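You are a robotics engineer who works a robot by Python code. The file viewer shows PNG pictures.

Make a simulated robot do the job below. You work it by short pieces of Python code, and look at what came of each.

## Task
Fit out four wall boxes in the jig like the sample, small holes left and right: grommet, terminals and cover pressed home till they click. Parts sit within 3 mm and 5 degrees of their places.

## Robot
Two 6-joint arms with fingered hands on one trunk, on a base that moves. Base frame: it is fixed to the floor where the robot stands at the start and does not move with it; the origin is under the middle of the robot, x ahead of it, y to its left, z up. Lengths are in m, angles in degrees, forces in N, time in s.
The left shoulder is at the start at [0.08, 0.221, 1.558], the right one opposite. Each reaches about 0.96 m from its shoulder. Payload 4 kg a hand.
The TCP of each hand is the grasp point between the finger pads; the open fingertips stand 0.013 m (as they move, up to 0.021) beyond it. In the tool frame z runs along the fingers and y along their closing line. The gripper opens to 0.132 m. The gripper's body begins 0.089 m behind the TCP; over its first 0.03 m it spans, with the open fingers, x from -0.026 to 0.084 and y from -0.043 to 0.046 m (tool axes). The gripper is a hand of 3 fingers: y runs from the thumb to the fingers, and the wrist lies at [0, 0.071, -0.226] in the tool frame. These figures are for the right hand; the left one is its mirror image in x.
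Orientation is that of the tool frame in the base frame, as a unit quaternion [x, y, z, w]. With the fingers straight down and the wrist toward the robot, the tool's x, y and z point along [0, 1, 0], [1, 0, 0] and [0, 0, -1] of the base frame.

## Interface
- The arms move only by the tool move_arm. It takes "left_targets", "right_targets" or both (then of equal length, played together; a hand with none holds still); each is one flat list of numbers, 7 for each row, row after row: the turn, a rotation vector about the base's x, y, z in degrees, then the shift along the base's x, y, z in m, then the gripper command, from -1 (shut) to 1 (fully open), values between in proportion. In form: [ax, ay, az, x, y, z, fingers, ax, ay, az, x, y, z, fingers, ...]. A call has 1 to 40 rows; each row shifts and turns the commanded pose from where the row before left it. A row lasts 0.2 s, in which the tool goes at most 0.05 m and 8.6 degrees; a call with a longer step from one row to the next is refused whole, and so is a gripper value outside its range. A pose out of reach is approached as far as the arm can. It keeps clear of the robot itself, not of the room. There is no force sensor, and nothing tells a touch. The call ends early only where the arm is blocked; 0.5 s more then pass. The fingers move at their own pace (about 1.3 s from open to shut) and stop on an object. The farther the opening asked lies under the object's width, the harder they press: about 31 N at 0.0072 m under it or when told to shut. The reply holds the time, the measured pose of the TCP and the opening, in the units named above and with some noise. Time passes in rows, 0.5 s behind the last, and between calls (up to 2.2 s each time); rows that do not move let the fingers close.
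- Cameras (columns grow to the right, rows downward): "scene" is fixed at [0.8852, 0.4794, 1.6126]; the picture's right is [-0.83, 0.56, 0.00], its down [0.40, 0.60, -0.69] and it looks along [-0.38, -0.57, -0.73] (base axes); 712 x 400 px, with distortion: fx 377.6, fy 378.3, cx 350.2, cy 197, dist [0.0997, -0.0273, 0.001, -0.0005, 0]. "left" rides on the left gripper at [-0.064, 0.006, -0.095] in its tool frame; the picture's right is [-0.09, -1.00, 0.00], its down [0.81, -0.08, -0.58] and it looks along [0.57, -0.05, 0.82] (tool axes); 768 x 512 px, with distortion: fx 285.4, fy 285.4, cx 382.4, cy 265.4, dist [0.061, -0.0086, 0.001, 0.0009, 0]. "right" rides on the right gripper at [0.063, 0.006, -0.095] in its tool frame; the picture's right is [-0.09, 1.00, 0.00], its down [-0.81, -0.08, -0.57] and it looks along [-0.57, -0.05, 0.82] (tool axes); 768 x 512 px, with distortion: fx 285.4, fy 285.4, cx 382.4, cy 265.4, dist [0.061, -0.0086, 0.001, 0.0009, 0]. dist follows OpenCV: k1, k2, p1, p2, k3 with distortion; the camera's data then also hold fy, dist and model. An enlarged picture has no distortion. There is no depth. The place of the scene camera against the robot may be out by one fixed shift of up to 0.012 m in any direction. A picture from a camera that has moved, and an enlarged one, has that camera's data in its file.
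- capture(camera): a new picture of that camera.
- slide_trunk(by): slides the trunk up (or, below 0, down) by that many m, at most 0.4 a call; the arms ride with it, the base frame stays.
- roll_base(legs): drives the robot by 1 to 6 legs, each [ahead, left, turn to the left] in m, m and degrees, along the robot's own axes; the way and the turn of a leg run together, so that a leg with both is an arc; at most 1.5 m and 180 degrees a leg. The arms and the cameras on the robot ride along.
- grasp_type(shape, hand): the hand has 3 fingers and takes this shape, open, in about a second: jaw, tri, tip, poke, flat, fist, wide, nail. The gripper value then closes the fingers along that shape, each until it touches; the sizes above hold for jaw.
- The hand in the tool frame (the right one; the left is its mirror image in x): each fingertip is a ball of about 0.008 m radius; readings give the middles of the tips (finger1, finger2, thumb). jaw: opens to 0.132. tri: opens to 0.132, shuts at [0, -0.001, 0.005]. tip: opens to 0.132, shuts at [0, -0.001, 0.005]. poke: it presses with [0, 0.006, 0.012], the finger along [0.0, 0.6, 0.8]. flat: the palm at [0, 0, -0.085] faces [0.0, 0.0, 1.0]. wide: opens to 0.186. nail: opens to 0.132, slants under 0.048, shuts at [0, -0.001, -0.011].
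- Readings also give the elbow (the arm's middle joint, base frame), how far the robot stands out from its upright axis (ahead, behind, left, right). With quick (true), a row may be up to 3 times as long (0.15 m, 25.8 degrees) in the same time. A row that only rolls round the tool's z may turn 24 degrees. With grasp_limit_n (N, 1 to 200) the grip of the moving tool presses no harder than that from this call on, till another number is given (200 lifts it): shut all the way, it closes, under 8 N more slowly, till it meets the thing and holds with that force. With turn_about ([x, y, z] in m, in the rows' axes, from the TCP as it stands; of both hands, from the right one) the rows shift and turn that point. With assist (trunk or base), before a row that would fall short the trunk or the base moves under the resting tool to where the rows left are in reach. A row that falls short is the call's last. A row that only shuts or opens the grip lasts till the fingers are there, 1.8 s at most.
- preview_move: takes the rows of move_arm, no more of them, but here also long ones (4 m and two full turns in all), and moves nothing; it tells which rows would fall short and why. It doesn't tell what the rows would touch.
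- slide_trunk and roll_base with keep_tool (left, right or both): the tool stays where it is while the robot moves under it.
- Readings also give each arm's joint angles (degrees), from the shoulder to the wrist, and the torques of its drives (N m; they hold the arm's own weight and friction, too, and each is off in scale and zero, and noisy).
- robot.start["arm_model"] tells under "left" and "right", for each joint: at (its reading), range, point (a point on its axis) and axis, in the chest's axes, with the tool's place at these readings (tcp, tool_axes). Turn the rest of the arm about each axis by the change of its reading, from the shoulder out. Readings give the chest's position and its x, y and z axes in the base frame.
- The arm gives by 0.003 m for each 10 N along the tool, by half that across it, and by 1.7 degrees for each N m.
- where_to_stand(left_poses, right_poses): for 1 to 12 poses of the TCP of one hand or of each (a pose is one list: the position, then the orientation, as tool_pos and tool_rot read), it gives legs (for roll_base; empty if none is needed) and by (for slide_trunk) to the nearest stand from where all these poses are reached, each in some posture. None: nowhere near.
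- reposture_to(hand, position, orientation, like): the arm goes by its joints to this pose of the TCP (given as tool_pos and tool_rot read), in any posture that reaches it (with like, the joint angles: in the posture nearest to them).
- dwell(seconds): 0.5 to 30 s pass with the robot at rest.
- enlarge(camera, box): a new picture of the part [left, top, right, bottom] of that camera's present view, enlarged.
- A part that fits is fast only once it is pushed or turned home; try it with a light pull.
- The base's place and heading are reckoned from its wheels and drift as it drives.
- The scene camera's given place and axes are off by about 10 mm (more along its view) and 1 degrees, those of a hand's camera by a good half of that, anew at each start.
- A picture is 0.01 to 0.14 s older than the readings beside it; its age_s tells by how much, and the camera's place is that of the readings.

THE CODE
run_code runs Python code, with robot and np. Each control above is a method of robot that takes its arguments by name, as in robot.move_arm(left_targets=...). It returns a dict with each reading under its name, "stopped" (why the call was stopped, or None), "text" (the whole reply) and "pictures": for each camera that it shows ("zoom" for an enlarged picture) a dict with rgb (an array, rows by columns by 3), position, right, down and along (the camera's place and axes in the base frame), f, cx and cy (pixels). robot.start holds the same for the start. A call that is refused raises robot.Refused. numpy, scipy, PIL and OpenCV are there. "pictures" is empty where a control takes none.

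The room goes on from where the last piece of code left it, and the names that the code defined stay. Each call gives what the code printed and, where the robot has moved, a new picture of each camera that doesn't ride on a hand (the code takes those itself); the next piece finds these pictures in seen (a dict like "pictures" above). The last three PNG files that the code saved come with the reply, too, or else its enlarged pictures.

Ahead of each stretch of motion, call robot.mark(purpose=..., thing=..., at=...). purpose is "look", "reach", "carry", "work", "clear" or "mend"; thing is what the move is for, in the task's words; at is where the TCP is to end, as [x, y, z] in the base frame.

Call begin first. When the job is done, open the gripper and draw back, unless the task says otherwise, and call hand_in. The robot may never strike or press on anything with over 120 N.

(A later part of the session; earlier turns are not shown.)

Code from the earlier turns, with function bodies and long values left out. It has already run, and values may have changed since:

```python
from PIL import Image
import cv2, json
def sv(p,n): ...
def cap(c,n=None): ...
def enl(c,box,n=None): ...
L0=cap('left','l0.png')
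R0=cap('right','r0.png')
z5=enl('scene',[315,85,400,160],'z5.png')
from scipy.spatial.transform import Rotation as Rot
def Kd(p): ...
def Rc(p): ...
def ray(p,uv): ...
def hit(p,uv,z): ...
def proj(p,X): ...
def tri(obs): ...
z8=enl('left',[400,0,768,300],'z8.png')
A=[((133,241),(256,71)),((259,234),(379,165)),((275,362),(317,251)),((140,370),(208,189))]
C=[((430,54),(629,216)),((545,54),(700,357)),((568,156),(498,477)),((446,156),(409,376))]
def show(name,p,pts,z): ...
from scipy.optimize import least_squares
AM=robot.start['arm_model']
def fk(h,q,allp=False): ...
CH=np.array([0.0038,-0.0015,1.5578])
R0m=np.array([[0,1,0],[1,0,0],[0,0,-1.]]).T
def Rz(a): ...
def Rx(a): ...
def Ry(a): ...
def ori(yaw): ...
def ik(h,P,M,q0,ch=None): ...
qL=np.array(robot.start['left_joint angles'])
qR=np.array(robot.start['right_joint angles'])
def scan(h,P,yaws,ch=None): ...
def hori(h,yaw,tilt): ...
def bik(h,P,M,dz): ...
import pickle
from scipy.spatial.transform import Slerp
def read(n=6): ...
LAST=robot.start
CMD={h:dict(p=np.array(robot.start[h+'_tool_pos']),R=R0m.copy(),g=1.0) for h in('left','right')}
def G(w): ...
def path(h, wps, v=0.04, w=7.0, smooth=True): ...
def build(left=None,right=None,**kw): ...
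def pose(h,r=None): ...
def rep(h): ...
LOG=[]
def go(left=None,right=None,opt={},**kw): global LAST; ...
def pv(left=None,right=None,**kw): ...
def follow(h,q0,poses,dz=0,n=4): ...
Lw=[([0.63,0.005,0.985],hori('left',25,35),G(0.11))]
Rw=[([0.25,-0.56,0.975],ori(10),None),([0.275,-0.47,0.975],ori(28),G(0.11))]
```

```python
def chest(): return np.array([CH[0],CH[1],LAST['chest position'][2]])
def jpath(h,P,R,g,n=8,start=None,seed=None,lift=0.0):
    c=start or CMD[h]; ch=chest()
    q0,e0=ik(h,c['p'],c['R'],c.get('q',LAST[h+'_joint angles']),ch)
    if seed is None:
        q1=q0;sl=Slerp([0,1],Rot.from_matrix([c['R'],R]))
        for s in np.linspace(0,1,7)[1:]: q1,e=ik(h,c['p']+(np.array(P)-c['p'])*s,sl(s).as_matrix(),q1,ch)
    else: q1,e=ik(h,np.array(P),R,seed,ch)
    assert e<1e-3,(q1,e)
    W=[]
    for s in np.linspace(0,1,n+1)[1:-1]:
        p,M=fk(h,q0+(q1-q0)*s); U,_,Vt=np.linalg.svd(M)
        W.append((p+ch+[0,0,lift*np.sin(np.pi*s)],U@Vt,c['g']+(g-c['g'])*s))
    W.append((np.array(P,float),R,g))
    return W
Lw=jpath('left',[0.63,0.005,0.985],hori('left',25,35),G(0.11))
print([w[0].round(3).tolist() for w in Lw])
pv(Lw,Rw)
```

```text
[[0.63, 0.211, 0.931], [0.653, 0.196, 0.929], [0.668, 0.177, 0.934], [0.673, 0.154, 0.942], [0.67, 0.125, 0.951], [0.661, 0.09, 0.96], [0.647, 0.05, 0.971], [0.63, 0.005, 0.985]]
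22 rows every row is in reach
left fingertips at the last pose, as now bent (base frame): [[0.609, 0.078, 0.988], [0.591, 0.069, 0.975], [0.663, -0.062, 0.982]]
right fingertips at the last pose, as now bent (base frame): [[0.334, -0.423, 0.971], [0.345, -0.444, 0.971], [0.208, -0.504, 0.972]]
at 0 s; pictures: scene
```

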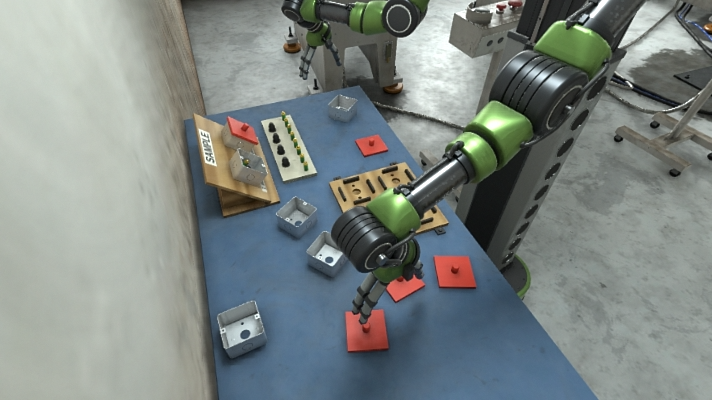

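```python
V={}
def grab(cam,name,k=3,box=None):
    base=cap(cam); H,W=base['rgb'].shape[:2]
    l,t,r_,b=box or (0,0,W,H)
    nx=max(1,int(np.ceil((r_-l)*k/W-1e-6)));ny=max(1,int(np.ceil((b-t)*k/H-1e-6)))
    f=base['f']*k; tiles=[]
    for i in range(nx):
        for j in range(ny):
            bx=[max(0,l+(r_-l)*i/nx-4),max(0,t+(b-t)*j/ny-4),min(W,l+(r_-l)*(i+1)/nx+4),min(H,t+(b-t)*(j+1)/ny+4)]
            tiles.append(enl(cam,[int(round(x)) for x in bx]))
    lo=np.min([[(0-p['cx'])/p['f'],(0-p['cy'])/p['f']] for p in tiles],0); hi=np.max([[(p['rgb'].shape[1]-p['cx'])/p['f'],(p['rgb'].shape[0]-p['cy'])/p['f']] for p in tiles],0)
    cx,cy=-lo*f; w,h=((hi-lo)*f).astype(int); img=np.zeros((h,w,3),np.uint8)
    for p in tiles:
        s=f/p['f']; A=np.array([[s,0,cx-s*p['cx']],[0,s,cy-s*p['cy']]])
        wi=cv2.warpAffine(p['rgb'],A,(w,h),flags=cv2.INTER_CUBIC); m=cv2.warpAffine(np.ones(p['rgb'].shape[:2],np.uint8),A,(w,h),flags=cv2.INTER_NEAREST)
        m=cv2.erode(m,np.ones((5,5),np.uint8)); img[m>0]=wi[m>0]
    v=dict(rgb=img,f=f,cx=cx,cy=cy,position=np.array(base['position']),right=base['right'],down=base['down'],along=base['along'],cam=cam,base=base,read={k_:v_ for k_,v_ in LAST.items() if k_ not in('pictures','arm_model')},cmd={h_:dict(CMD[h_]) for h_ in CMD})
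    V[name]=v; pickle.dump(v,open('v_'+name+'.pkl','wb')); return v
grab('left','L0',2); grab('scene','S0',3); grab('right','R0',2)
robot.mark(purpose='reach',thing='wall boxes',at=[0.275,-0.47,0.975])
r=go(Lw,Rw)
for h in('left','right'):
    p=cap(h,h[0]+'1.png'); print(h,CMD[h]['R'].T@(p['position']-CMD[h]['p'])); print(CMD[h]['R'].T@Rc(p))
```

```text
left t 5.8 pos [0.6276 0.0066 0.9855] err mm [-2.4  1.6  0.5] rot err [ 0.2  -0.01  0.13] open 0.1104 q [-27.3, 10.5, 0.0, 81.7, 3.6, -41.2, 127.7] chest z 1.5584
right t 5.8 pos [ 0.2748 -0.4666  0.9754] err mm [-0.2  3.4  0.4] rot err [ 0.26 -0.02  0.15] open 0.1101 q [39.9, -7.5, 0.0, 107.3, -39.7, -111.6, -79.4] chest z 1.5584
left [-0.061   0.0067 -0.0959]
[[-0.0918  0.8156  0.5712]
 [-0.9958 -0.0775 -0.0494]
 [ 0.004  -0.5733  0.8193]]
right [ 0.0634  0.006  -0.0948]
[[-0.0901 -0.8185 -0.5673]
 [ 0.9959 -0.0751 -0.0497]
 [-0.0019 -0.5695  0.822 ]]
at 6 s; pictures: scene, l1.png, r1.png
```

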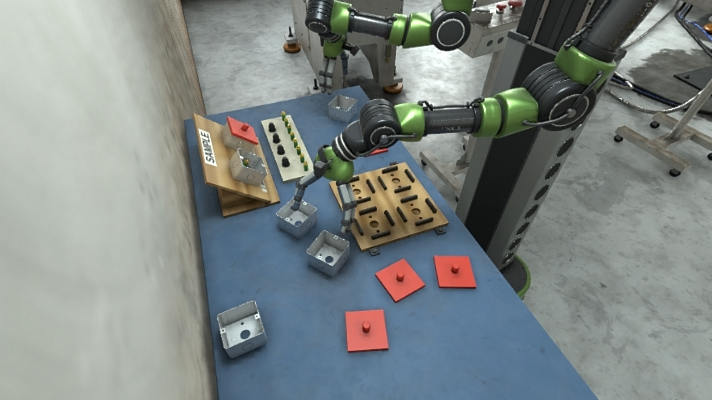

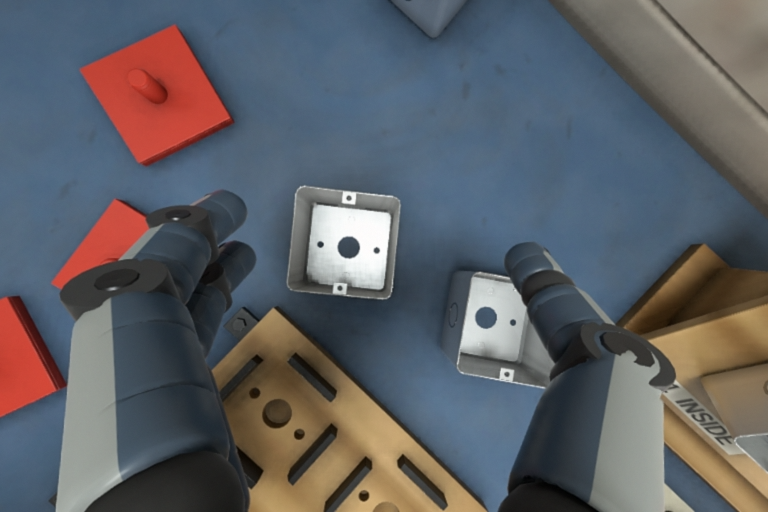

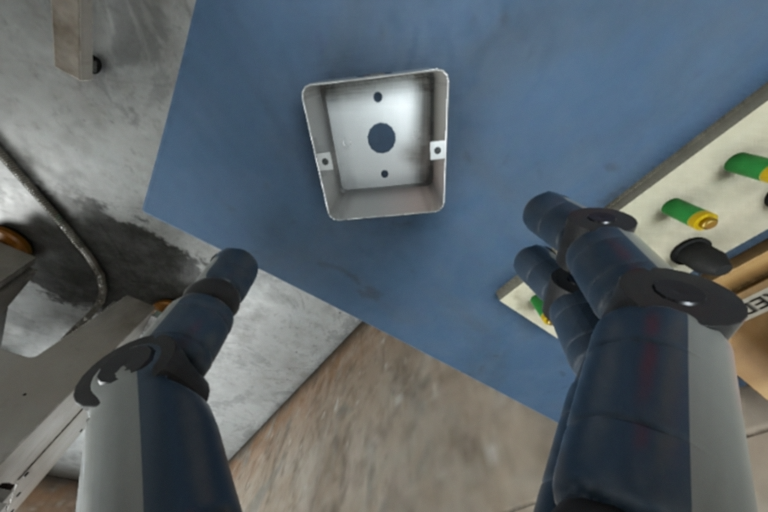

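```python
grab('left','L1',3); grab('right','R1',3); grab('scene','S1',4,[180,80,500,370])
for h,n in (('left','L1'),('right','R1')):
    p=V[n];P,M=pose(h);print(h,M.T@(p['position']-P));print(M.T@Rc(p)); a,b=fk(h,LAST[h+'_joint angles']);print(a+np.array(LAST['chest position']),P)
print(LAST['robot x, y, heading'],LAST['chest position'])
def crop(v,box,n,s=1.0,pts=None):
    im=v['rgb'][box[1]:box[3],box[0]:box[2]]
    im=cv2.resize(im,None,fx=s,fy=s,interpolation=cv2.INTER_CUBIC).copy()
    if pts is not None:
        for u in pts:
            q=((np.array(u)-box[:2]+0.5)*s-0.5)
            if np.all(np.abs(q)<1e4): cv2.circle(im,(int(round(q[0]*8)),int(round(q[1]*8))),10,(255,0,255),-1,cv2.LINE_AA,3)
    Image.fromarray(im).save(n)
for n in('L1','R1','S1'):
    print(n,V[n]['rgb'].shape,V[n]['cx'],V[n]['cy']); crop(V[n],[0,0,9999,9999],n+'.png',0.5 if n!='S1' else 1)
```

```text
left [-0.062   0.0045 -0.0945]
[[-0.0918  0.8148  0.5725]
 [-0.9958 -0.0753 -0.0524]
 [ 0.0004 -0.5749  0.8182]]
[0.6265 0.005  0.9888] [0.6276 0.0066 0.9855]
right [ 0.0607  0.0049 -0.0942]
[[-0.0927 -0.8162 -0.5703]
 [ 0.9957 -0.0759 -0.0532]
 [ 0.0001 -0.5728  0.8197]]
[ 0.273  -0.468   0.9779] [ 0.2748 -0.4666  0.9754]
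[-0.0012, -0.0033, -0.1] [0.0028, -0.0024, 1.5584]
L1 (1489, 2226, 3) 1110.8820014398846 769.180383795309
R1 (1489, 2226, 3) 1110.8820014398846 769.180383795309
S1 (1171, 1372, 3) 726.1216620498616 478.8511911357341
at 6 s; pictures: L1.png, R1.png, S1.png
```

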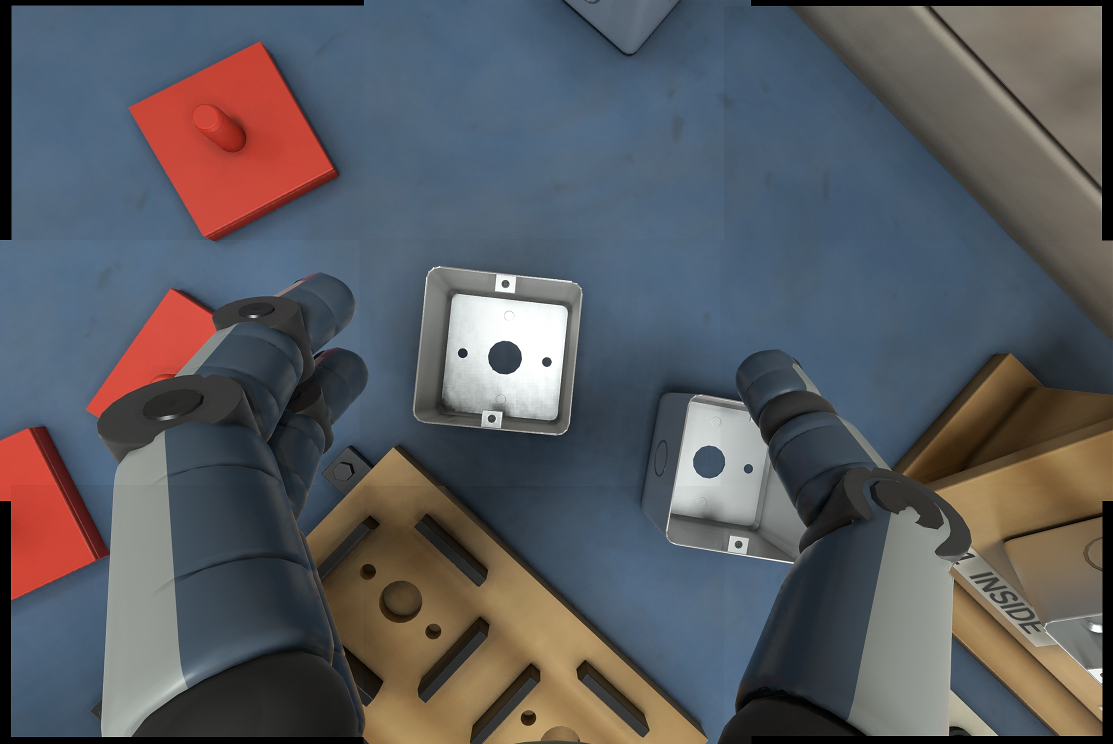

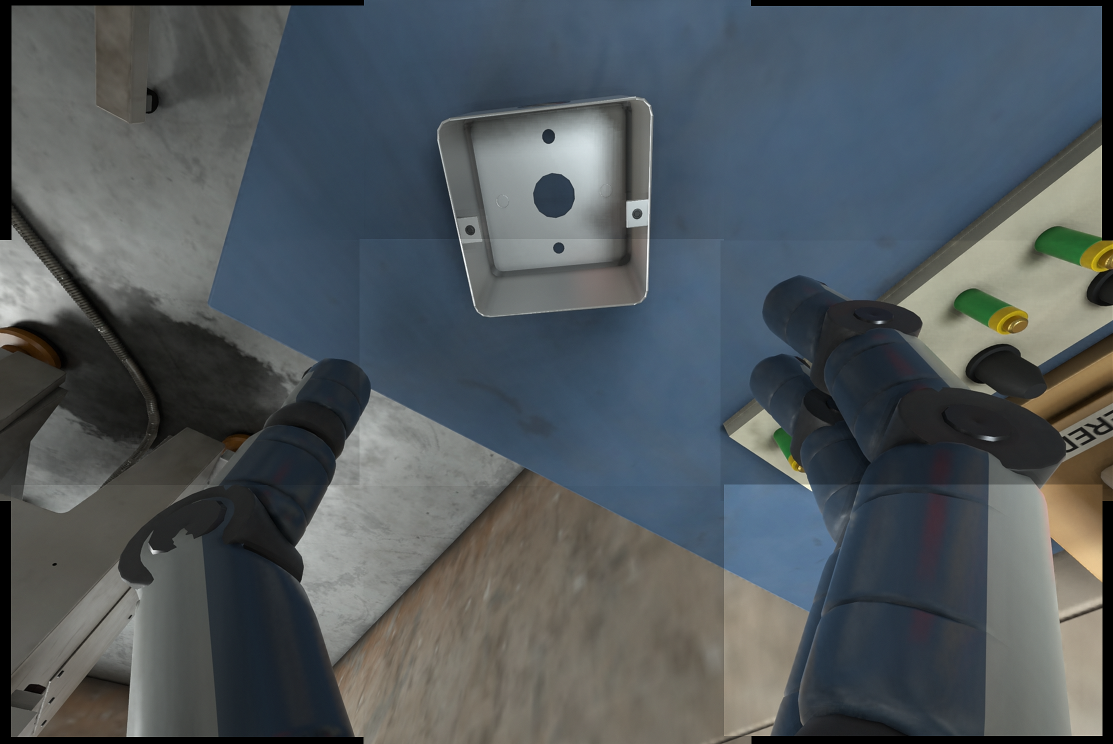

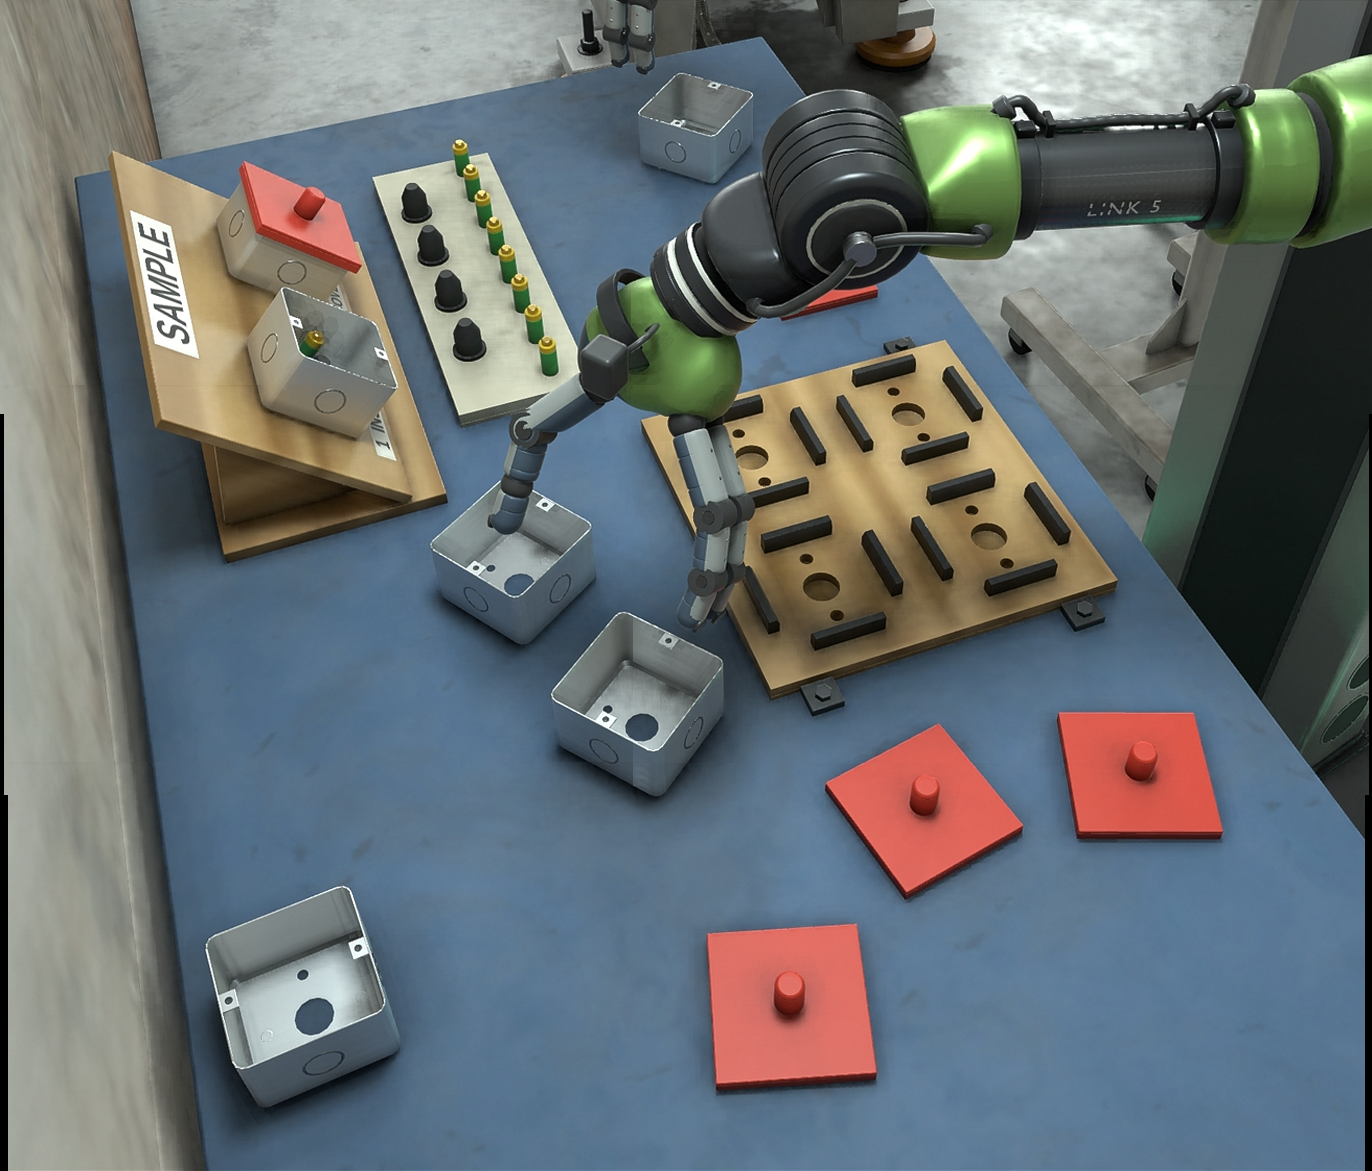

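```python
from scipy.ndimage import map_coordinates, gaussian_filter1d
CAL={c:np.zeros(6) for c in('left','right','scene')}   # rotvec (cam axes, rad), shift (cam axes)
VD={}
def cam(v,cal=None,d=None):
    if isinstance(v,str): 
        d=VD.get(v) if d is None else d; v=V[v]
    c=CAL[v['cam']] if cal is None else cal
    if d is not None: c=c+d
    if '_R' not in v: v['_R']=Rc(v)
    R=v['_R']; return np.array(v['position'])+R@c[3:],R@Rot.from_rotvec(c[:3]).as_matrix()
def P2(n,X,oR=None):
    v=V[n]; o,R=oR or cam(n); Xc=(np.array(X,float)-o)@R
    return np.stack([v['f']*Xc[...,0]/Xc[...,2]+v['cx'],v['f']*Xc[...,1]/Xc[...,2]+v['cy']],-1)
def RAY(n,uv):
    v=V[n];o,R=cam(n);uv=np.array(uv,float)
    d=np.stack([(uv[...,0]-v['cx'])/v['f'],(uv[...,1]-v['cy'])/v['f'],np.ones(uv.shape[:-1])],-1)@R.T
    return o,d
def HIT(n,uv,z):
    o,d=RAY(n,uv); return o+d*((z-o[2])/d[...,2:3])
def samp(n,X):
    uv=P2(n,X); im=V[n]['rgb']
    return np.stack([map_coordinates(im[...,k],[uv[...,1],uv[...,0]],order=1,output=float) for k in range(3)],-1)
def edges(n,B,N,w,pol=0,m=61,sig=1.5):
    t=np.linspace(-w,w,m); I=samp(n,B[:,None]+N[:,None]*t[None,:,None])
    g=gaussian_filter1d(I,sig,axis=1,order=1,mode='nearest')
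    if np.ndim(pol)>0: s=g@np.array(pol,float)
    else: s=np.linalg.norm(g,axis=2) if pol==0 else pol*g.mean(2)
    k=np.clip(s[:,2:-2].argmax(1)+2,1,m-2); i=np.arange(len(B))
    a,b,c=s[i,k-1],s[i,k],s[i,k+1]; o=np.clip(0.5*(a-c)/np.minimum(a-2*b+c,-1e-9),-1,1)
    return B+N*(t[k]+o*(t[1]-t[0]))[:,None],b
def fcirc(n,X,r,pol=0,w=None,it=3,arc=(0,360),fixr=False):
    X=np.array(X,float);r0=r;w=w or 0.6*r
    a=np.radians(np.linspace(arc[0],arc[1],72,endpoint=False));N=np.c_[np.cos(a),np.sin(a),0*a]
    for k in range(it):
        E,s=edges(n,X+N*r,N,w*(1,0.6,0.4,0.4)[k],pol); ok=s>0.25*np.percentile(s,70)
        f=lambda x:(np.linalg.norm(E[ok,:2]-x[:2],axis=1)-(r0 if fixr else x[2]))*1000
        so=least_squares(f,[X[0],X[1],r],loss='cauchy',f_scale=0.15,x_scale=1e-3); X[:2]=so.x[:2]; r=r0 if fixr else so.x[2]
    return X,r,np.median(np.abs(so.fun))
def fline(n,A,B,w,pol=0,rng=(0.12,0.88)):
    A=np.array(A,float);B=np.array(B,float)
    for ww in (w,w*0.5):
        T=(B-A)/np.linalg.norm(B-A);N=np.array([T[1],-T[0],0]);s=np.linspace(*rng,50);C=A+s[:,None]*(B-A)
        E,st=edges(n,C,np.tile(N,(50,1)),ww,pol);d=(E-C)@N*1000
        so=least_squares(lambda x:x[0]+(x[1]-x[0])*s-d,[np.median(d)]*2,loss='cauchy',f_scale=0.15)
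        A=A+N*so.x[0]/1000;B=B+N*so.x[1]/1000
    return A,B,np.median(np.abs(so.fun))
def ortho(n,c,half,z,yaw=0,res=0.00015,marks=(),polys=(),circs=()):
    m=int(2*half/res);g=(np.arange(m)-m/2+0.5)*res
    ex=Rz(yaw)[:,0];ey=Rz(yaw)[:,1];c=np.array([c[0],c[1],z])
    X=c-g[:,None,None]*ex-g[None,:,None]*ey
    uv=P2(n,X).astype(np.float32); im=cv2.remap(V[n]['rgb'],uv[...,0],uv[...,1],cv2.INTER_CUBIC)
    def to(Q):
        Q=HIT(n,P2(n,np.array(Q)),z)-c; return np.round(np.stack([-(Q@ey)/res+m/2-0.5,-(Q@ex)/res+m/2-0.5],-1)*8).astype(np.int32)
    for q in marks: cv2.circle(im,tuple(to(q).tolist()),14,(255,0,255),-1,cv2.LINE_AA,3)
    for q in polys: cv2.polylines(im,[to(q)],True,(0,255,0),1,cv2.LINE_AA,3)
    a=np.linspace(0,2*np.pi,40)
    for q,r in circs: cv2.polylines(im,[to(np.array(q)+r*np.c_[np.cos(a),np.sin(a),0*a])],True,(255,0,255),1,cv2.LINE_AA,3)
    return im
def save(ims,n,cols=None):
    if not isinstance(ims,list): ims=[ims]
    cols=cols or len(ims);h=max(i.shape[0] for i in ims);w=max(i.shape[1] for i in ims);rows=-(-len(ims)//cols)
    o=np.zeros((h*rows,w*cols,3),np.uint8)
    for k,i in enumerate(ims): o[k//cols*h:k//cols*h+i.shape[0],k%cols*w:k%cols*w+i.shape[1]]=i
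    Image.fromarray(o).save(n)
OBS={}
def ocirc(n,key,uv,z,r,pol=0,**kw):
    X,rr,e=fcirc(n,HIT(n,uv,z),r,pol,**kw); OBS[(n,key)]=P2(n,X); print(n,key,X,'r %.2f e %.2f'%(rr*1000,e),(P2(n,X)-uv).round(1)); return X,rr
zf=0.846;zr=0.894;zj=0.857
d2=lambda u,v:np.array([u*2+.5,v*2+.5])
for n,b,f in (('L1','C',[('c',505,357),('l',463,353),('r',547,362),('f',505,284),('n',491,418)]),('L1','B',[('c',709,462),('r',748,468),('n',738,544)]),('R1','A',[('c',554,195),('l',548,136),('r',558,248),('f',637,213),('n',470,230)])):
    for k,u,v in f: ocirc(n,'box'+b+'.'+k,d2(u,v),zr if k in'fn' else zf,{'c':.01,'l':.003,'r':.003,'f':.0018,'n':.0018}[k],1)
for b,f in (('C',[('c',642,727),('f',606,719),('n',668,640),('r',607,709)]),('B',[('f',476,568),('n',545,504),('r',491,568)]),('D',[('c',314,1016),('r',303,974),('f',229,1000),('n',358,947)]),('A',[('f',678,123),('n',714,85)])):
    for k,u,v in f:
        if (b,k) in(('C','r'),('B','r')): continue
        ocirc('S1','box'+b+'.'+k,np.array([u,v]),zr if k in'fn' else zf,{'c':.01,'l':.003,'r':.003,'f':.0018,'n':.0018}[k],1)
save([ortho('L1',[0.655,0.02],0.05,zf,20,0.0002),ortho('S1',[0.655,0.02],0.05,zf,20,0.0002),ortho('L1',[0.49,0.0],0.05,zj,-13,0.0002),ortho('S1',[0.49,0.0],0.05,zj,-13,0.0002)],'o.png',2)
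```

```text
L1 boxC.c [0.6276 0.0316 0.846 ] r 9.81 e 0.06 [-0.9  0.3]
L1 boxC.l [0.6177 0.0542 0.846 ] r 2.81 e 0.03 [-1.5 -0.6]
L1 boxC.r [0.6375 0.0089 0.846 ] r 2.81 e 0.04 [-1.3 -0.8]
L1 boxC.f [0.6572 0.0443 0.894 ] r 1.91 e 0.02 [-0.  -0.8]
L1 boxC.n [0.5983 0.0185 0.894 ] r 1.91 e 0.04 [0.6 0.5]
L1 boxB.c [ 0.6333 -0.1055  0.846 ] r 9.79 e 0.06 [-0.8 -1. ]
L1 boxB.r [ 0.6415 -0.1287  0.846 ] r 2.84 e 0.03 [-0.2  0.6]
L1 boxB.n [ 0.6032 -0.1165  0.894 ] r 1.93 e 0.03 [0.1 0.2]
R1 boxA.c [ 0.2669 -0.4512  0.846 ] r 10.07 e 0.06 [-0.9  1.3]
R1 boxA.l [ 0.2549 -0.4289  0.846 ] r 2.91 e 0.03 [0.2 0.1]
R1 boxA.r [ 0.2789 -0.4734  0.846 ] r 2.89 e 0.03 [ 0.6 -0.9]
R1 boxA.f [ 0.2959 -0.436   0.894 ] r 1.97 e 0.03 [-0.5  0.9]
R1 boxA.n [ 0.2374 -0.4673  0.894 ] r 1.95 e 0.03 [-0.6 -0.5]
S1 boxC.c [0.6392 0.0203 0.846 ] r 9.99 e 0.09 [-0.6 -0.1]
S1 boxC.f [0.6689 0.0328 0.894 ] r 1.89 e 0.11 [-0.9 -0.3]
S1 boxC.n [0.6094 0.0055 0.894 ] r 1.85 e 0.09 [-0.1  0.3]
S1 boxB.f [ 0.6783 -0.1089  0.894 ] r 1.78 e 0.13 [-0.6 -0.8]
S1 boxB.n [ 0.6169 -0.1314  0.894 ] r 1.83 e 0.14 [-0.6  0.4]
S1 boxD.c [0.8758 0.0784 0.846 ] r 10.00 e 0.06 [-0.  -0.1]
S1 boxD.r [0.8719 0.0537 0.846 ] r 2.87 e 0.08 [-0.7  0.6]
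S1 boxD.f [0.9084 0.0725 0.894 ] r 1.93 e 0.08 [-0.8  0.3]
S1 boxD.n [0.8438 0.0825 0.894 ] r 1.88 e 0.06 [-0.5  0.7]
S1 boxA.f [ 0.3116 -0.4511  0.894 ] r 1.89 e 0.21 [-1.  -0.3]
S1 boxA.n [ 0.254  -0.4823  0.894 ] r 1.66 e 0.21 [-0.5 -0. ]
at 6 s; pictures: o.png
```

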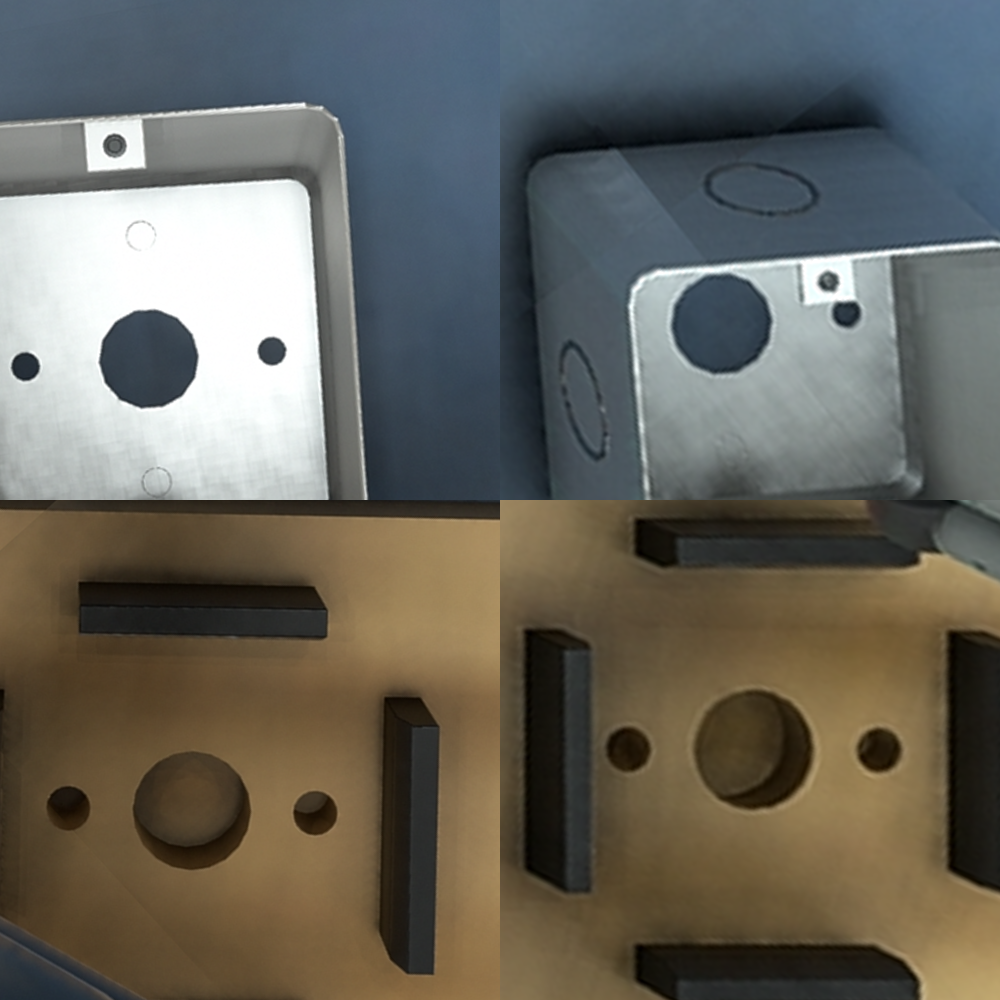

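```python
for n,f in (('S1',[('FL.c',821,586),('FL.r',806,559),('FL.l',837,615),('NL.c',989,536),('NL.r',972,510),('NL.l',1007,563),('NR.c',908,415),('NR.r',893,391),('NR.l',923,437),('FR.r',738,433),('FR.l',764,481)]),('L1',[('FL.c',400,601),('FL.l',368,571),('FL.r',433,631),('FR.l',528,717)])):
    for k,u,v in f: ocirc(n,'jig'+k,np.array([u,v]) if n=='S1' else d2(u,v),zj,0.0116 if k[-1]=='c' else 0.0042,1,w=0.002)
PAR={'zf':zf,'H':0.048,'s':0.025,'l':0.0325,'zj':zj,'px':0.12,'py':0.125,'jig.x':0.405,'jig.y':-0.04,'jig.a':-13,'zc':0.852,'ca':0.0405,
'boxA.x':0.267,'boxA.y':-0.451,'boxA.a':28,'boxB.x':0.633,'boxB.y':-0.105,'boxB.a':20,'boxC.x':0.628,'boxC.y':0.032,'boxC.a':24,'boxD.x':0.87,'boxD.y':0.09,'boxD.a':-9}
NEST={'FL':(1,1),'FR':(1,-1),'NL':(-1,1),'NR':(-1,-1)}
def loc(p,o,x,y,z):
    a=np.radians(p[o+'.a']);c,s=np.cos(a),np.sin(a); return np.array([p[o+'.x']+c*x-s*y,p[o+'.y']+s*x+c*y,z])
def model(key,p=None):
    p=p or PAR;o,k=key.split('.')
    if o[:3] in('box','bxj'):
        z=p['zf'] if o[:3]=='box' else p['zfj']
        x,y,dz={'c':(0,0,0),'l':(0,p['s'],0),'r':(0,-p['s'],0),'f':(p['l'],0,p['H']),'n':(-p['l'],0,p['H'])}[k]
        return loc(p,o,x,y,z+dz)
    if o[:3]=='jig':
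        i,j=NEST[o[3:]]; return loc(p,'jig',i*p['px']/2,j*p['py']/2+{'c':0,'l':p['s'],'r':-p['s']}[k],p['zj'])
    if o[:3]=='cov':
        C=[(1,-1),(1,1),(-1,1),(-1,-1),(1,-1)];i=int(k)
        return np.array([loc(p,o,C[i+j][0]*p['ca'],C[i+j][1]*p['ca'],p['zc']) for j in(0,1)])
    if o[:2]=='pt': return np.array([p[o+'.x'],p[o+'.y'],p[o+'.z']])
def sqfit(P):
    P=np.array(P);c=P.mean(0);d=P-c;a=np.angle(np.sum(np.exp(4j*(np.arctan2(d[:,1],d[:,0])-np.pi/4))))/4
    return c,np.degrees(a)
def ocover(n,name,uv=None,sides=None,w=0.002,rng=(0.12,0.88)):
    p=dict(PAR)
    if uv is not None:
        c,a=sqfit(HIT(n,uv,PAR['zc'])); 
        if name+'.a' in PAR: a+=90*round((PAR[name+'.a']-a)/90)
        p.update({name+'.x':c[0],name+'.y':c[1],name+'.a':a})
        for k in 'xya': PAR.setdefault(name+'.'+k,p[name+'.'+k])
    o=cam(n)[0]
    for i in (sides if sides is not None else range(4)):
        A,B=model(name+'.%d'%i,p);T=B-A;N=np.array([T[1],-T[0],0])
        if N@(o-A)>0: continue
        A,B,e=fline(n,A,B,w,[-1,0,0.5],rng); OBS[(n,name+'.%d'%i)]=P2(n,np.array([A+(B-A)*rng[0],A+(B-A)*rng[1]])); print(n,name,i,round(e,3),end='; ')
ocover('S1','cov1',[(707,934),(857,924),(876,1073),(716,1084)])
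ocover('S1','cov2',[(825,788),(938,724),(1023,826),(906,891)])
ocover('S1','cov3',[(1057,712),(1194,712),(1222,832),(1077,832)])
ocover('S0','cov4',P2('S0',[hit(z5,a,0.853) for a in[(342,292),(467,263),(521,341),(392,374)]]))
ocover('L1','cov1',[d2(*a) for a in[(129,107),(261,42),(335,168),(205,233)]])
ocover('L0','cov1',P2('L0',[hit(L0,b,0.85) for a,b in A]))
ocover('L0','cov2',P2('L0',[hit(z8,b,0.85) for b in[(249,2),(511,62),(378,323),(173,288)]]))
ocover('L0','cov3',P2('L0',[hit(z8,b,0.85) for a,b in C]))
SV=[0.0005,0.06]
def BA(verbose=True,fix=(),free_cal=('left','right','scene')):
    names=[k for k in PAR if k not in fix]; vs=sorted({n for n,k in OBS if V[n]['cam']!='scene'}); cs=list(free_cal)
    sc=np.array([1.0 if k.endswith('.a') else 1e-3 for k in names]+[1e-3]*6*(len(cs)+len(vs)))
    x0=np.r_[[PAR[k] for k in names],np.ravel([CAL[c] for c in cs]),np.ravel([VD.get(n,np.zeros(6)) for n in vs])]
    keys=list(OBS);views=sorted({n for n,k in OBS})
    def unpack(x):
        p=dict(PAR);p.update(zip(names,x));y=x[len(names):].reshape(-1,6)
        cal=dict(CAL);cal.update(zip(cs,y[:len(cs)]));return p,cal,dict(zip(vs,y[len(cs):]))
    def f(x,split=False):
        p,cal,vd=unpack(x*sc);cams={n:cam(V[n],cal[V[n]['cam']],vd.get(n)) for n in views};r=[];M={}
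        for n,k in keys:
            if k not in M: M[k]=model(k,p)
            u=P2(n,M[k],cams[n]);o=OBS[(n,k)]
            if u.ndim==1: r.append((u-o)/0.6)
            else:
                t=u[1]-u[0];t/=np.linalg.norm(t);r.append((o-u[0])@np.array([t[1],-t[0]])/0.8)
        if split: return r
        r=[np.sign(e)*np.sqrt(8*np.log1p(e*e/8)) for e in [np.concatenate(r)]]
        for c in cs: r.append(cal[c]/(np.r_[[np.radians(0.8)]*3,[0.012]*3] if c=='scene' else np.r_[[np.radians(0.5)]*3,[0.004]*3]))
        for n in vs: r.append(vd[n]/np.r_[[np.radians(SV[1])]*3,[SV[0]]*3]/V[n].get('loose',1))
        r.append((x[:len(names)]-x0[:len(names)]/sc[:len(names)])/100)
        return np.concatenate(r)
    s=least_squares(f,x0/sc,method='lm');p,cal,vd=unpack(s.x*sc);PAR.update(p);CAL.update(cal);VD.update(vd)
    sd=np.sqrt(np.diag(np.linalg.inv(s.jac.T@s.jac)))
    global SD; SD=dict(zip(names,sd))
    print('cost',round(2*s.cost,1),'n',len(s.fun),len(s.x))
    for i,c in enumerate(cs):
        e=sd[len(names)+6*i:][:6];print(c,'rot',np.degrees(CAL[c][:3]).round(2),'+-',np.degrees(e[:3]/1000).round(2),'shift',(CAL[c][3:]*1000).round(1),'+-',e[3:].round(1))
    if verbose:
        print({k:(round(float(PAR[k]),4),round(float(SD[k]),2)) for k in names})
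        for n in vs: print(n,np.degrees(VD[n][:3]).round(2),(VD[n][3:]*1000).round(1))
    print('big',[(k,(e*0.6).round(1).tolist()) for k,e in zip(keys,f(s.x,True)) if np.abs(e).max()>2.5])
print();BA()
```

```text
S1 jigFL.c [ 0.4899 -0.0007  0.857 ] r 11.95 e 0.10 [0.  0.4]
S1 jigFL.r [ 0.4841 -0.0253  0.857 ] r 4.36 e 0.13 [-0.1 -0.6]
S1 jigFL.l [0.4956 0.0237 0.857 ] r 4.41 e 0.13 [-0.5 -0. ]
S1 jigNL.c [0.3718 0.0266 0.857 ] r 11.93 e 0.10 [-0.4  0.1]
S1 jigNL.r [0.3661 0.002  0.857 ] r 4.42 e 0.07 [-0.7 -0.2]
S1 jigNL.l [0.3774 0.0508 0.857 ] r 4.38 e 0.09 [-0.6 -0.1]
S1 jigNR.c [ 0.3434 -0.0947  0.857 ] r 11.92 e 0.14 [ 0.1 -1.2]
S1 jigNR.r [ 0.3377 -0.1192  0.857 ] r 4.36 e 0.20 [0.2 0.3]
S1 jigNR.l [ 0.349  -0.0705  0.857 ] r 4.29 e 0.13 [ 0.2 -0.3]
S1 jigFR.r [ 0.4557 -0.1463  0.857 ] r 4.34 e 0.10 [0.2 0.2]
S1 jigFR.l [ 0.4672 -0.0975  0.857 ] r 4.34 e 0.12 [0.2 0.4]
L1 jigFL.c [0.4808 0.0141 0.857 ] r 11.77 e 0.05 [0.4 0.6]
L1 jigFL.l [0.4868 0.038  0.857 ] r 4.38 e 0.05 [-1.4  0.9]
L1 jigFL.r [ 0.4748 -0.0099  0.857 ] r 4.41 e 0.03 [-0.3  0.1]
L1 jigFR.l [ 0.4569 -0.0807  0.857 ] r 4.38 e 0.03 [-0.2  1.1]
S1 cov1 2 0.083; S1 cov1 3 0.096; S1 cov2 2 0.074; S1 cov2 3 0.086; S1 cov3 2 0.221; S1 cov3 3 0.172; S0 cov4 2 0.132; S0 cov4 3 0.267; L1 cov1 1 0.018; L1 cov1 2 0.015; L0 cov1 0 0.018; L0 cov1 1 0.031; L0 cov1 2 0.026; L0 cov2 1 0.048; L0 cov2 2 0.022; L0 cov2 3 0.019; L0 cov3 2 0.057; L0 cov3 3 0.016; 
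cost 8.9 n 186 72
left rot [ 0.02  0.31 -0.24] +- [0.13 0.11 0.2 ] shift [-0.3  0.5 -3.3] +- [0.9 1.2 2.7]
right rot [ 0.08 -0.49 -0.1 ] +- [0.16 0.27 0.35] shift [ 0.1 -2.1  2. ] +- [2.9 2.9 2.7]
scene rot [0.06 0.21 0.81] +- [0.13 0.18 0.15] shift [14.5  4.5 -2.4] +- [2.5 3.3 4.1]
{'zf': (0.8441, 3.27), 'H': (0.0494, 0.49), 's': (0.0252, 0.15), 'l': (0.0327, 0.2), 'zj': (0.8555, 3.28), 'px': (0.1209, 0.81), 'py': (0.1249, 0.74), 'jig.x': (0.4044, 1.54), 'jig.y': (-0.0334, 1.46), 'jig.a': (-14.002, 0.2), 'zc': (0.8517, 3.28), 'ca': (0.0407, 0.32), 'boxA.x': (0.2648, 2.56), 'boxA.y': (-0.4509, 3.35), 'boxA.a': (28.0779, 0.42), 'boxB.x': (0.6341, 1.15), 'boxB.y': (-0.1091, 1.32), 'boxB.a': (19.4637, 0.38), 'boxC.x': (0.6276, 0.82), 'boxC.y': (0.031, 0.96), 'boxC.a': (23.8848, 0.24), 'boxD.x': (0.8654, 1.68), 'boxD.y': (0.0857, 1.23), 'boxD.a': (-9.7381, 0.42), 'cov1.x': (0.6582, 0.77), 'cov1.y': (0.2234, 1.35), 'cov1.a': (-30.8389, 0.24), 'cov2.x': (0.5254, 1.02), 'cov2.y': (0.1725, 1.23), 'cov2.a': (-4.0229, 0.24), 'cov3.x': (0.4079, 1.68), 'cov3.y': (0.2267, 1.59), 'cov3.a': (-35.1061, 0.28), 'cov4.x': (0.2869, 2.28), 'cov4.y': (-0.2551, 2.78), 'cov4.a': (-14.3528, 1.05)}
L0 [0.   0.   0.01] [-0. -0. -0.]
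L1 [-0.    0.   -0.01] [ 0.  0. -0.]
R1 [ 0.   -0.01 -0.  ] [ 0. -0.  0.]
big []
at 6 s; pictures: none, as the robot has not moved
```

```python
MOUNT={}
for h,sg in (('left',-1),('right',1)):
    Ms=[]
    for n in V:
        if V[n]['cam']==h: Ms.append(pose(h,V[n]['read'])[1].T@Rc(V[n]))
    MOUNT[h]=(np.array([-0.064 if h=='left' else 0.063,0.006,-0.095]),Rot.from_matrix(Ms).mean().as_matrix())
    print(MOUNT[h])
def tcp_from(v):
    h=v['cam'];t,M=MOUNT[h];R=Rc(v)@M.T; return np.array(v['position'])-R@t,R
def draw_tips(n,box,s=1.0,r=0.008):
    v=V[n];h=v['cam'];p,R=tcp_from(v);o,Rr=cam(n)
    im=cv2.resize(v['rgb'][box[1]:box[3],box[0]:box[2]],None,fx=s,fy=s,interpolation=cv2.INTER_CUBIC)
    im=(255*(im/255.)**0.7).astype(np.uint8)
    for t in v['read'][h+'_fingertips']:
        X=p+R@t;d=X-o;D=np.linalg.norm(d);d/=D;a=np.cross(d,[.3,.5,.8]);a/=np.linalg.norm(a);b=np.cross(d,a);th=np.linspace(0,6.3,60)
        u=(P2(n,X+r*(np.outer(np.cos(th),a)+np.outer(np.sin(th),b)))-box[:2]+.5)*s-.5
        cv2.polylines(im,[np.round(u*8).astype(np.int32)],True,(0,255,0),1,cv2.LINE_AA,3)
    return im
save([draw_tips('L1',[500,500,800,850],1.5),draw_tips('L1',[1400,620,1700,970],1.5),draw_tips('R1',[520,650,820,1000],1.5),draw_tips('R1',[1450,500,1750,850],1.5)],'o.png',2)
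print(LAST['left_fingertips'],LAST['right_fingertips'])
```

```text
(array([-0.064,  0.006, -0.095]), array([[-0.0927,  0.8143,  0.5729],
       [-0.9957, -0.0758, -0.0534],
       [-0.    , -0.5754,  0.8179]]))
(array([ 0.063,  0.006, -0.095]), array([[-0.092 , -0.8159, -0.5708],
       [ 0.9958, -0.0755, -0.0526],
       [-0.0002, -0.5732,  0.8194]]))
[[-0.0118, 0.0629, 0.0061], [0.0112, 0.0628, 0.0059], [0.0, -0.0643, 0.0043]] [[0.0128, 0.0627, 0.0049], [-0.0122, 0.0633, 0.0045], [-0.0002, -0.0639, 0.0037]]
at 6 s; pictures: o.png
```

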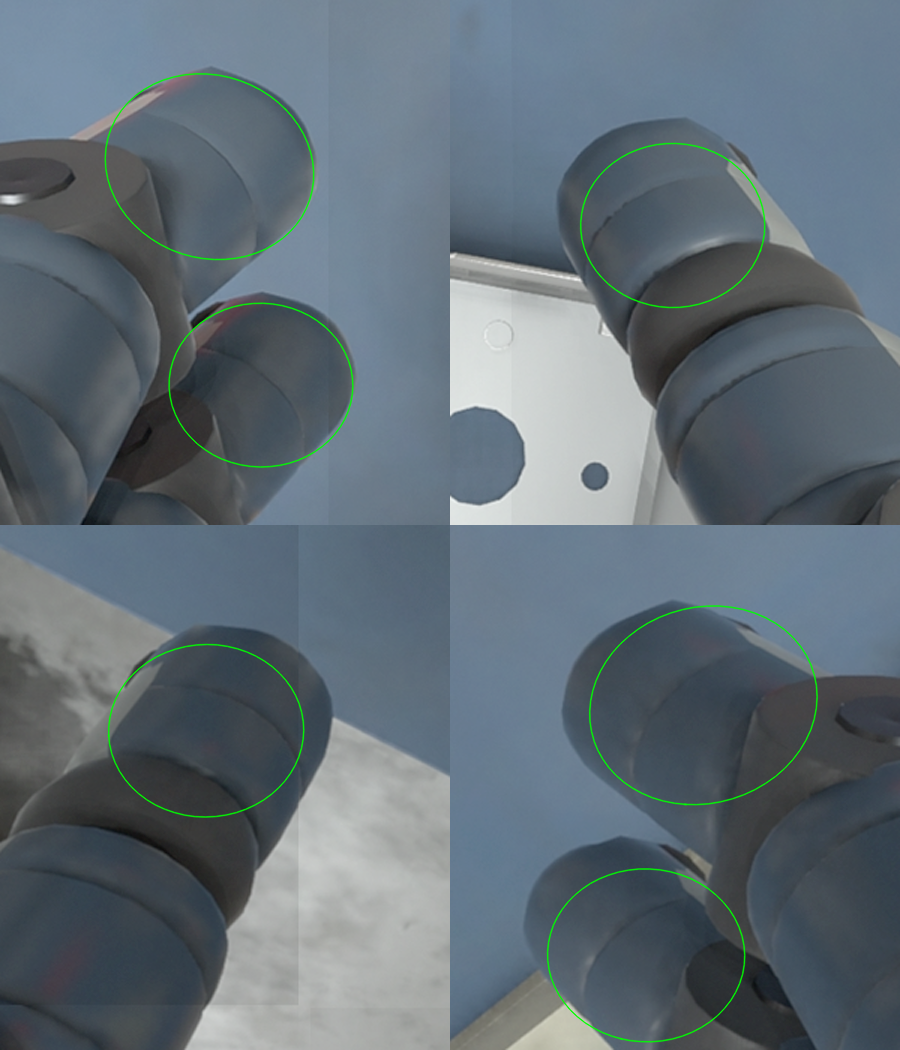

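```python
def mkmount(h):
    sg=1 if h=='right' else -1
    al=np.array([-sg*0.5718,-0.053,0.8187]);rt=np.array([-0.0923,sg*0.9957,0.]);al/=np.linalg.norm(al);rt-=al*(rt@al);rt/=np.linalg.norm(rt)
    return np.array([rt,np.cross(al,rt),al]).T
for h in MOUNT: MOUNT[h]=(np.array([0.0635*(1 if h=='right' else -1),0.006,-0.095]),mkmount(h))
def here(h):
    p=cap(h);p['cam']=h;P,R=tcp_from(p);c=CMD[h]
    print(h,'tcp(cam)',P,'err',((P-c['p'])*1000).round(1),'rot',np.degrees(Rot.from_matrix(R@c['R'].T).as_rotvec()).round(2)); return P,R
here('left');here('right')
pA=np.array([PAR['boxA.x'],PAR['boxA.y'],0.8815]);RA=ori(PAR['boxA.a'])
aC=PAR['boxC.a'];pC=np.array([PAR['boxC.x'],PAR['boxC.y'],0.8795])-0.003*Rz(aC)[:,0];RC=hori('left',aC,35)
Lw=[(pC+[0,0,0.05],RC,G(0.102),0.025),(pC,RC,None,0.02)];Rw=[(pA+[0,0,0.05],RA,G(0.102),0.025),(pA,RA,None,0.02)]
pv(Lw,Rw)
robot.mark(purpose='reach',thing='wall boxes',at=pA.tolist())
go(Lw,Rw);here('left');here('right')
grab('left','L2',2);grab('right','R2',2);sv(V['L2']['base'],'l.png');sv(V['R2']['base'],'r.png')
```

```text
left tcp(cam) [0.6273 0.0049 0.9842] err [-2.7 -0.1 -0.8] rot [0.2  0.05 0.11]
right tcp(cam) [ 0.2751 -0.4695  0.9744] err [ 0.1  0.5 -0.6] rot [0.35 0.03 0.13]
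7 rows every row is in reach
left fingertips at the last pose, as now bent (base frame): [[0.61, 0.093, 0.882], [0.592, 0.085, 0.868], [0.652, -0.028, 0.877]]
right fingertips at the last pose, as now bent (base frame): [[0.314, -0.409, 0.878], [0.325, -0.43, 0.878], [0.208, -0.479, 0.879]]
left t 7.8 pos [0.6246 0.0301 0.8791] err mm [-0.3  0.3 -0.4] rot err [0.32 0.2  0.31] open 0.1028 q [-24.4, 12.4, 0.0, 60.8, 13.6, -23.1, 115.4] chest z 1.5584
right t 7.8 pos [ 0.2645 -0.4512  0.8829] err mm [-0.3 -0.3  1.4] rot err [ 0.2  -0.12  0.07] open 0.1028 q [38.7, -9.1, 0.0, 93.3, -36.7, -100.0, -68.3] chest z 1.5584
left tcp(cam) [0.6254 0.0296 0.8785] err [ 0.5 -0.2 -1. ] rot [0.31 0.17 0.39]
right tcp(cam) [ 0.2671 -0.4522  0.8826] err [ 2.3 -1.3  1.1] rot [ 0.22  0.04 -0.03]
at 8 s; pictures: scene, l.png, r.png
```

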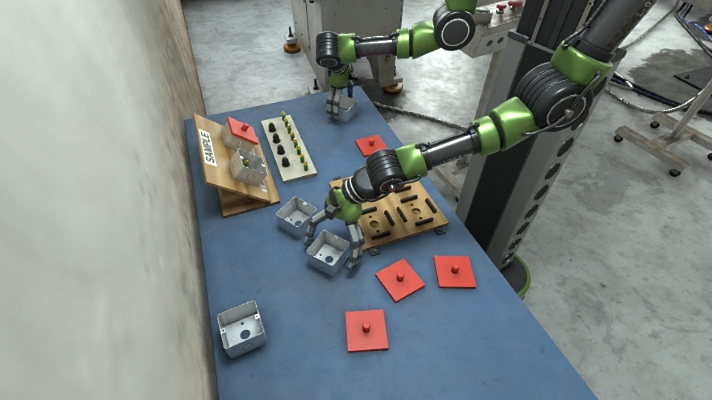

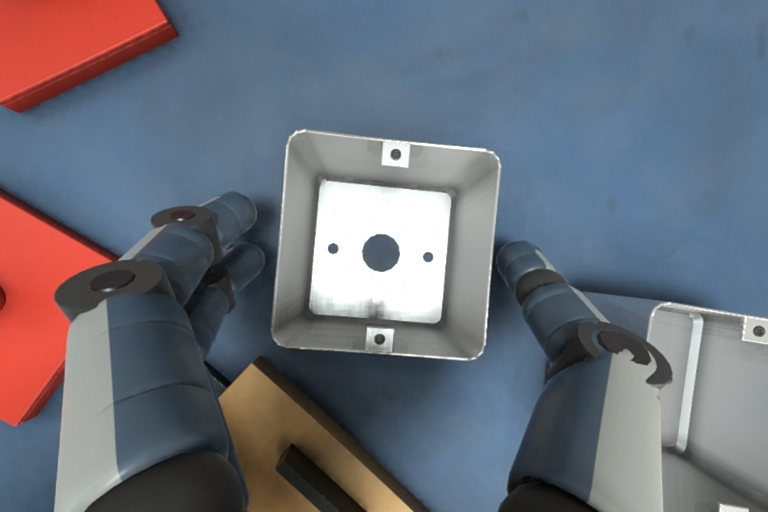

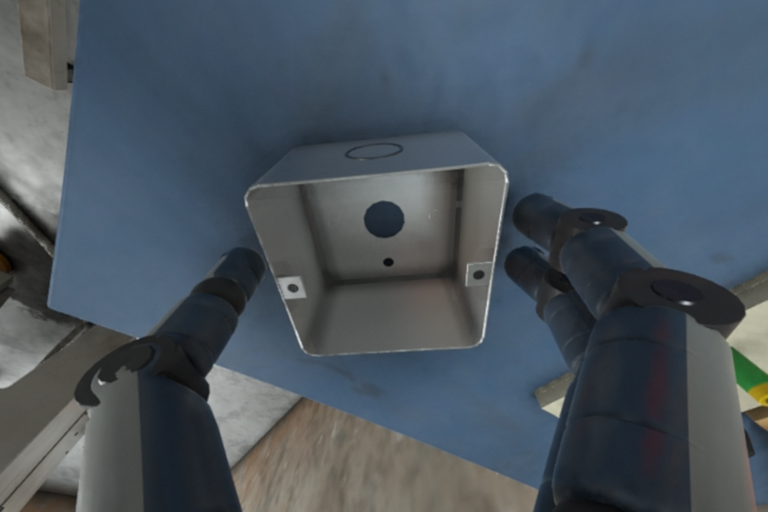

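```python
RAD={'c':.01,'l':.0029,'r':.0029,'f':.0019,'n':.0019}
def obox(n,b,ks='clrfn',px=None,quiet=False):
    for k in ks:
        X=model(b+'.'+k)
        uv=P2(n,X) if px is None or k not in px else np.array(px[k],float)
        X=HIT(n,uv,X[2]);X,rr,e=fcirc(n,X,RAD[k],1,w=0.003 if k=='c' else 0.0016);OBS[(n,b+'.'+k)]=P2(n,X)
        if not quiet or e>0.12 or abs(rr-RAD[k])>0.0004: print(n,b,k,X,'r %.2f e %.2f'%(rr*1000,e),((X-model(b+'.'+k))*1000).round(1)[:2])
def frombase(n,uv):
    o,d=ray(V[n]['base'],uv);v=V[n];x=d@Rc(v);return np.array([v['f']*x[0]/x[2]+v['cx'],v['f']*x[1]/x[2]+v['cy']])
obox('L2','boxC',px={k:frombase('L2',u) for k,u in dict(c=(381,252),l=(333,248),r=(428,257),f=(396,154),n=(380,339)).items()})
obox('R2','boxA','crfn',px={k:frombase('R2',u) for k,u in dict(c=(384,219),r=(388,262),f=(479,274),n=(293,288)).items()})
obox('L2','boxB','f',px={'f':frombase('L2',(759,330))})
def pnp(n,keys=None):
    keys=keys or [k for m,k in OBS if m==n]
    def f(d):
        oR=cam(V[n],None,d/1000);r=[]
        for k in keys:
            u=P2(n,model(k),oR);o=OBS[(n,k)]
            if u.ndim==1:r.append(u-o)
            else:
                t=u[1]-u[0];t/=np.linalg.norm(t);r.append((o-u[0])@np.array([t[1],-t[0]]))
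        return np.r_[np.concatenate(r)/0.4,d[:3]/np.radians(0.15)/1000,d[3:]/3]
    s=least_squares(f,np.zeros(6));R=Rc(V[n]);print(n,'pose corr (base) mm',(R@s.x[3:]).round(1),'deg',np.degrees(R@s.x[:3]/1000).round(2),'cost',round(2*s.cost,1));return s.x/1000
pnp('L2',[k for m,k in OBS if m=='L2' and 'boxC' in k]);pnp('R2')
```

```text
L2 boxC c [0.6294 0.0305 0.8441] r 10.09 e 0.06 [ 1.7 -0.5]
L2 boxC l [0.6191 0.0537 0.8441] r 2.89 e 0.03 [ 1.7 -0.3]
L2 boxC r [0.6396 0.0073 0.8441] r 2.90 e 0.03 [ 1.8 -0.7]
L2 boxC f [0.6597 0.0438 0.8935] r 1.99 e 0.03 [ 2.2 -0.4]
L2 boxC n [0.5991 0.017  0.8935] r 1.99 e 0.03 [ 1.4 -0.7]
R2 boxA c [ 0.2665 -0.4514  0.8441] r 10.17 e 0.07 [ 1.7 -0.5]
R2 boxA r [ 0.2785 -0.474   0.8441] r 2.87 e 0.04 [ 1.9 -0.9]
R2 boxA f [ 0.2963 -0.4361  0.8935] r 2.01 e 0.03 [ 2.6 -0.6]
R2 boxA n [ 0.2371 -0.4677  0.8935] r 2.02 e 0.04 [ 1.2 -1.4]
L2 boxB f [ 0.6672 -0.1003  0.8935] r 2.05 e 0.03 [ 2.2 -2.1]
L2 pose corr (base) mm [-1.6  0.6 -1.3] deg [-0.04  0.01  0.02] cost 0.6
R2 pose corr (base) mm [-1.4 -0.4 -1.8] deg [0.04 0.01 0.02] cost 0.9
at 8 s; pictures: none, as the robot has not moved
```

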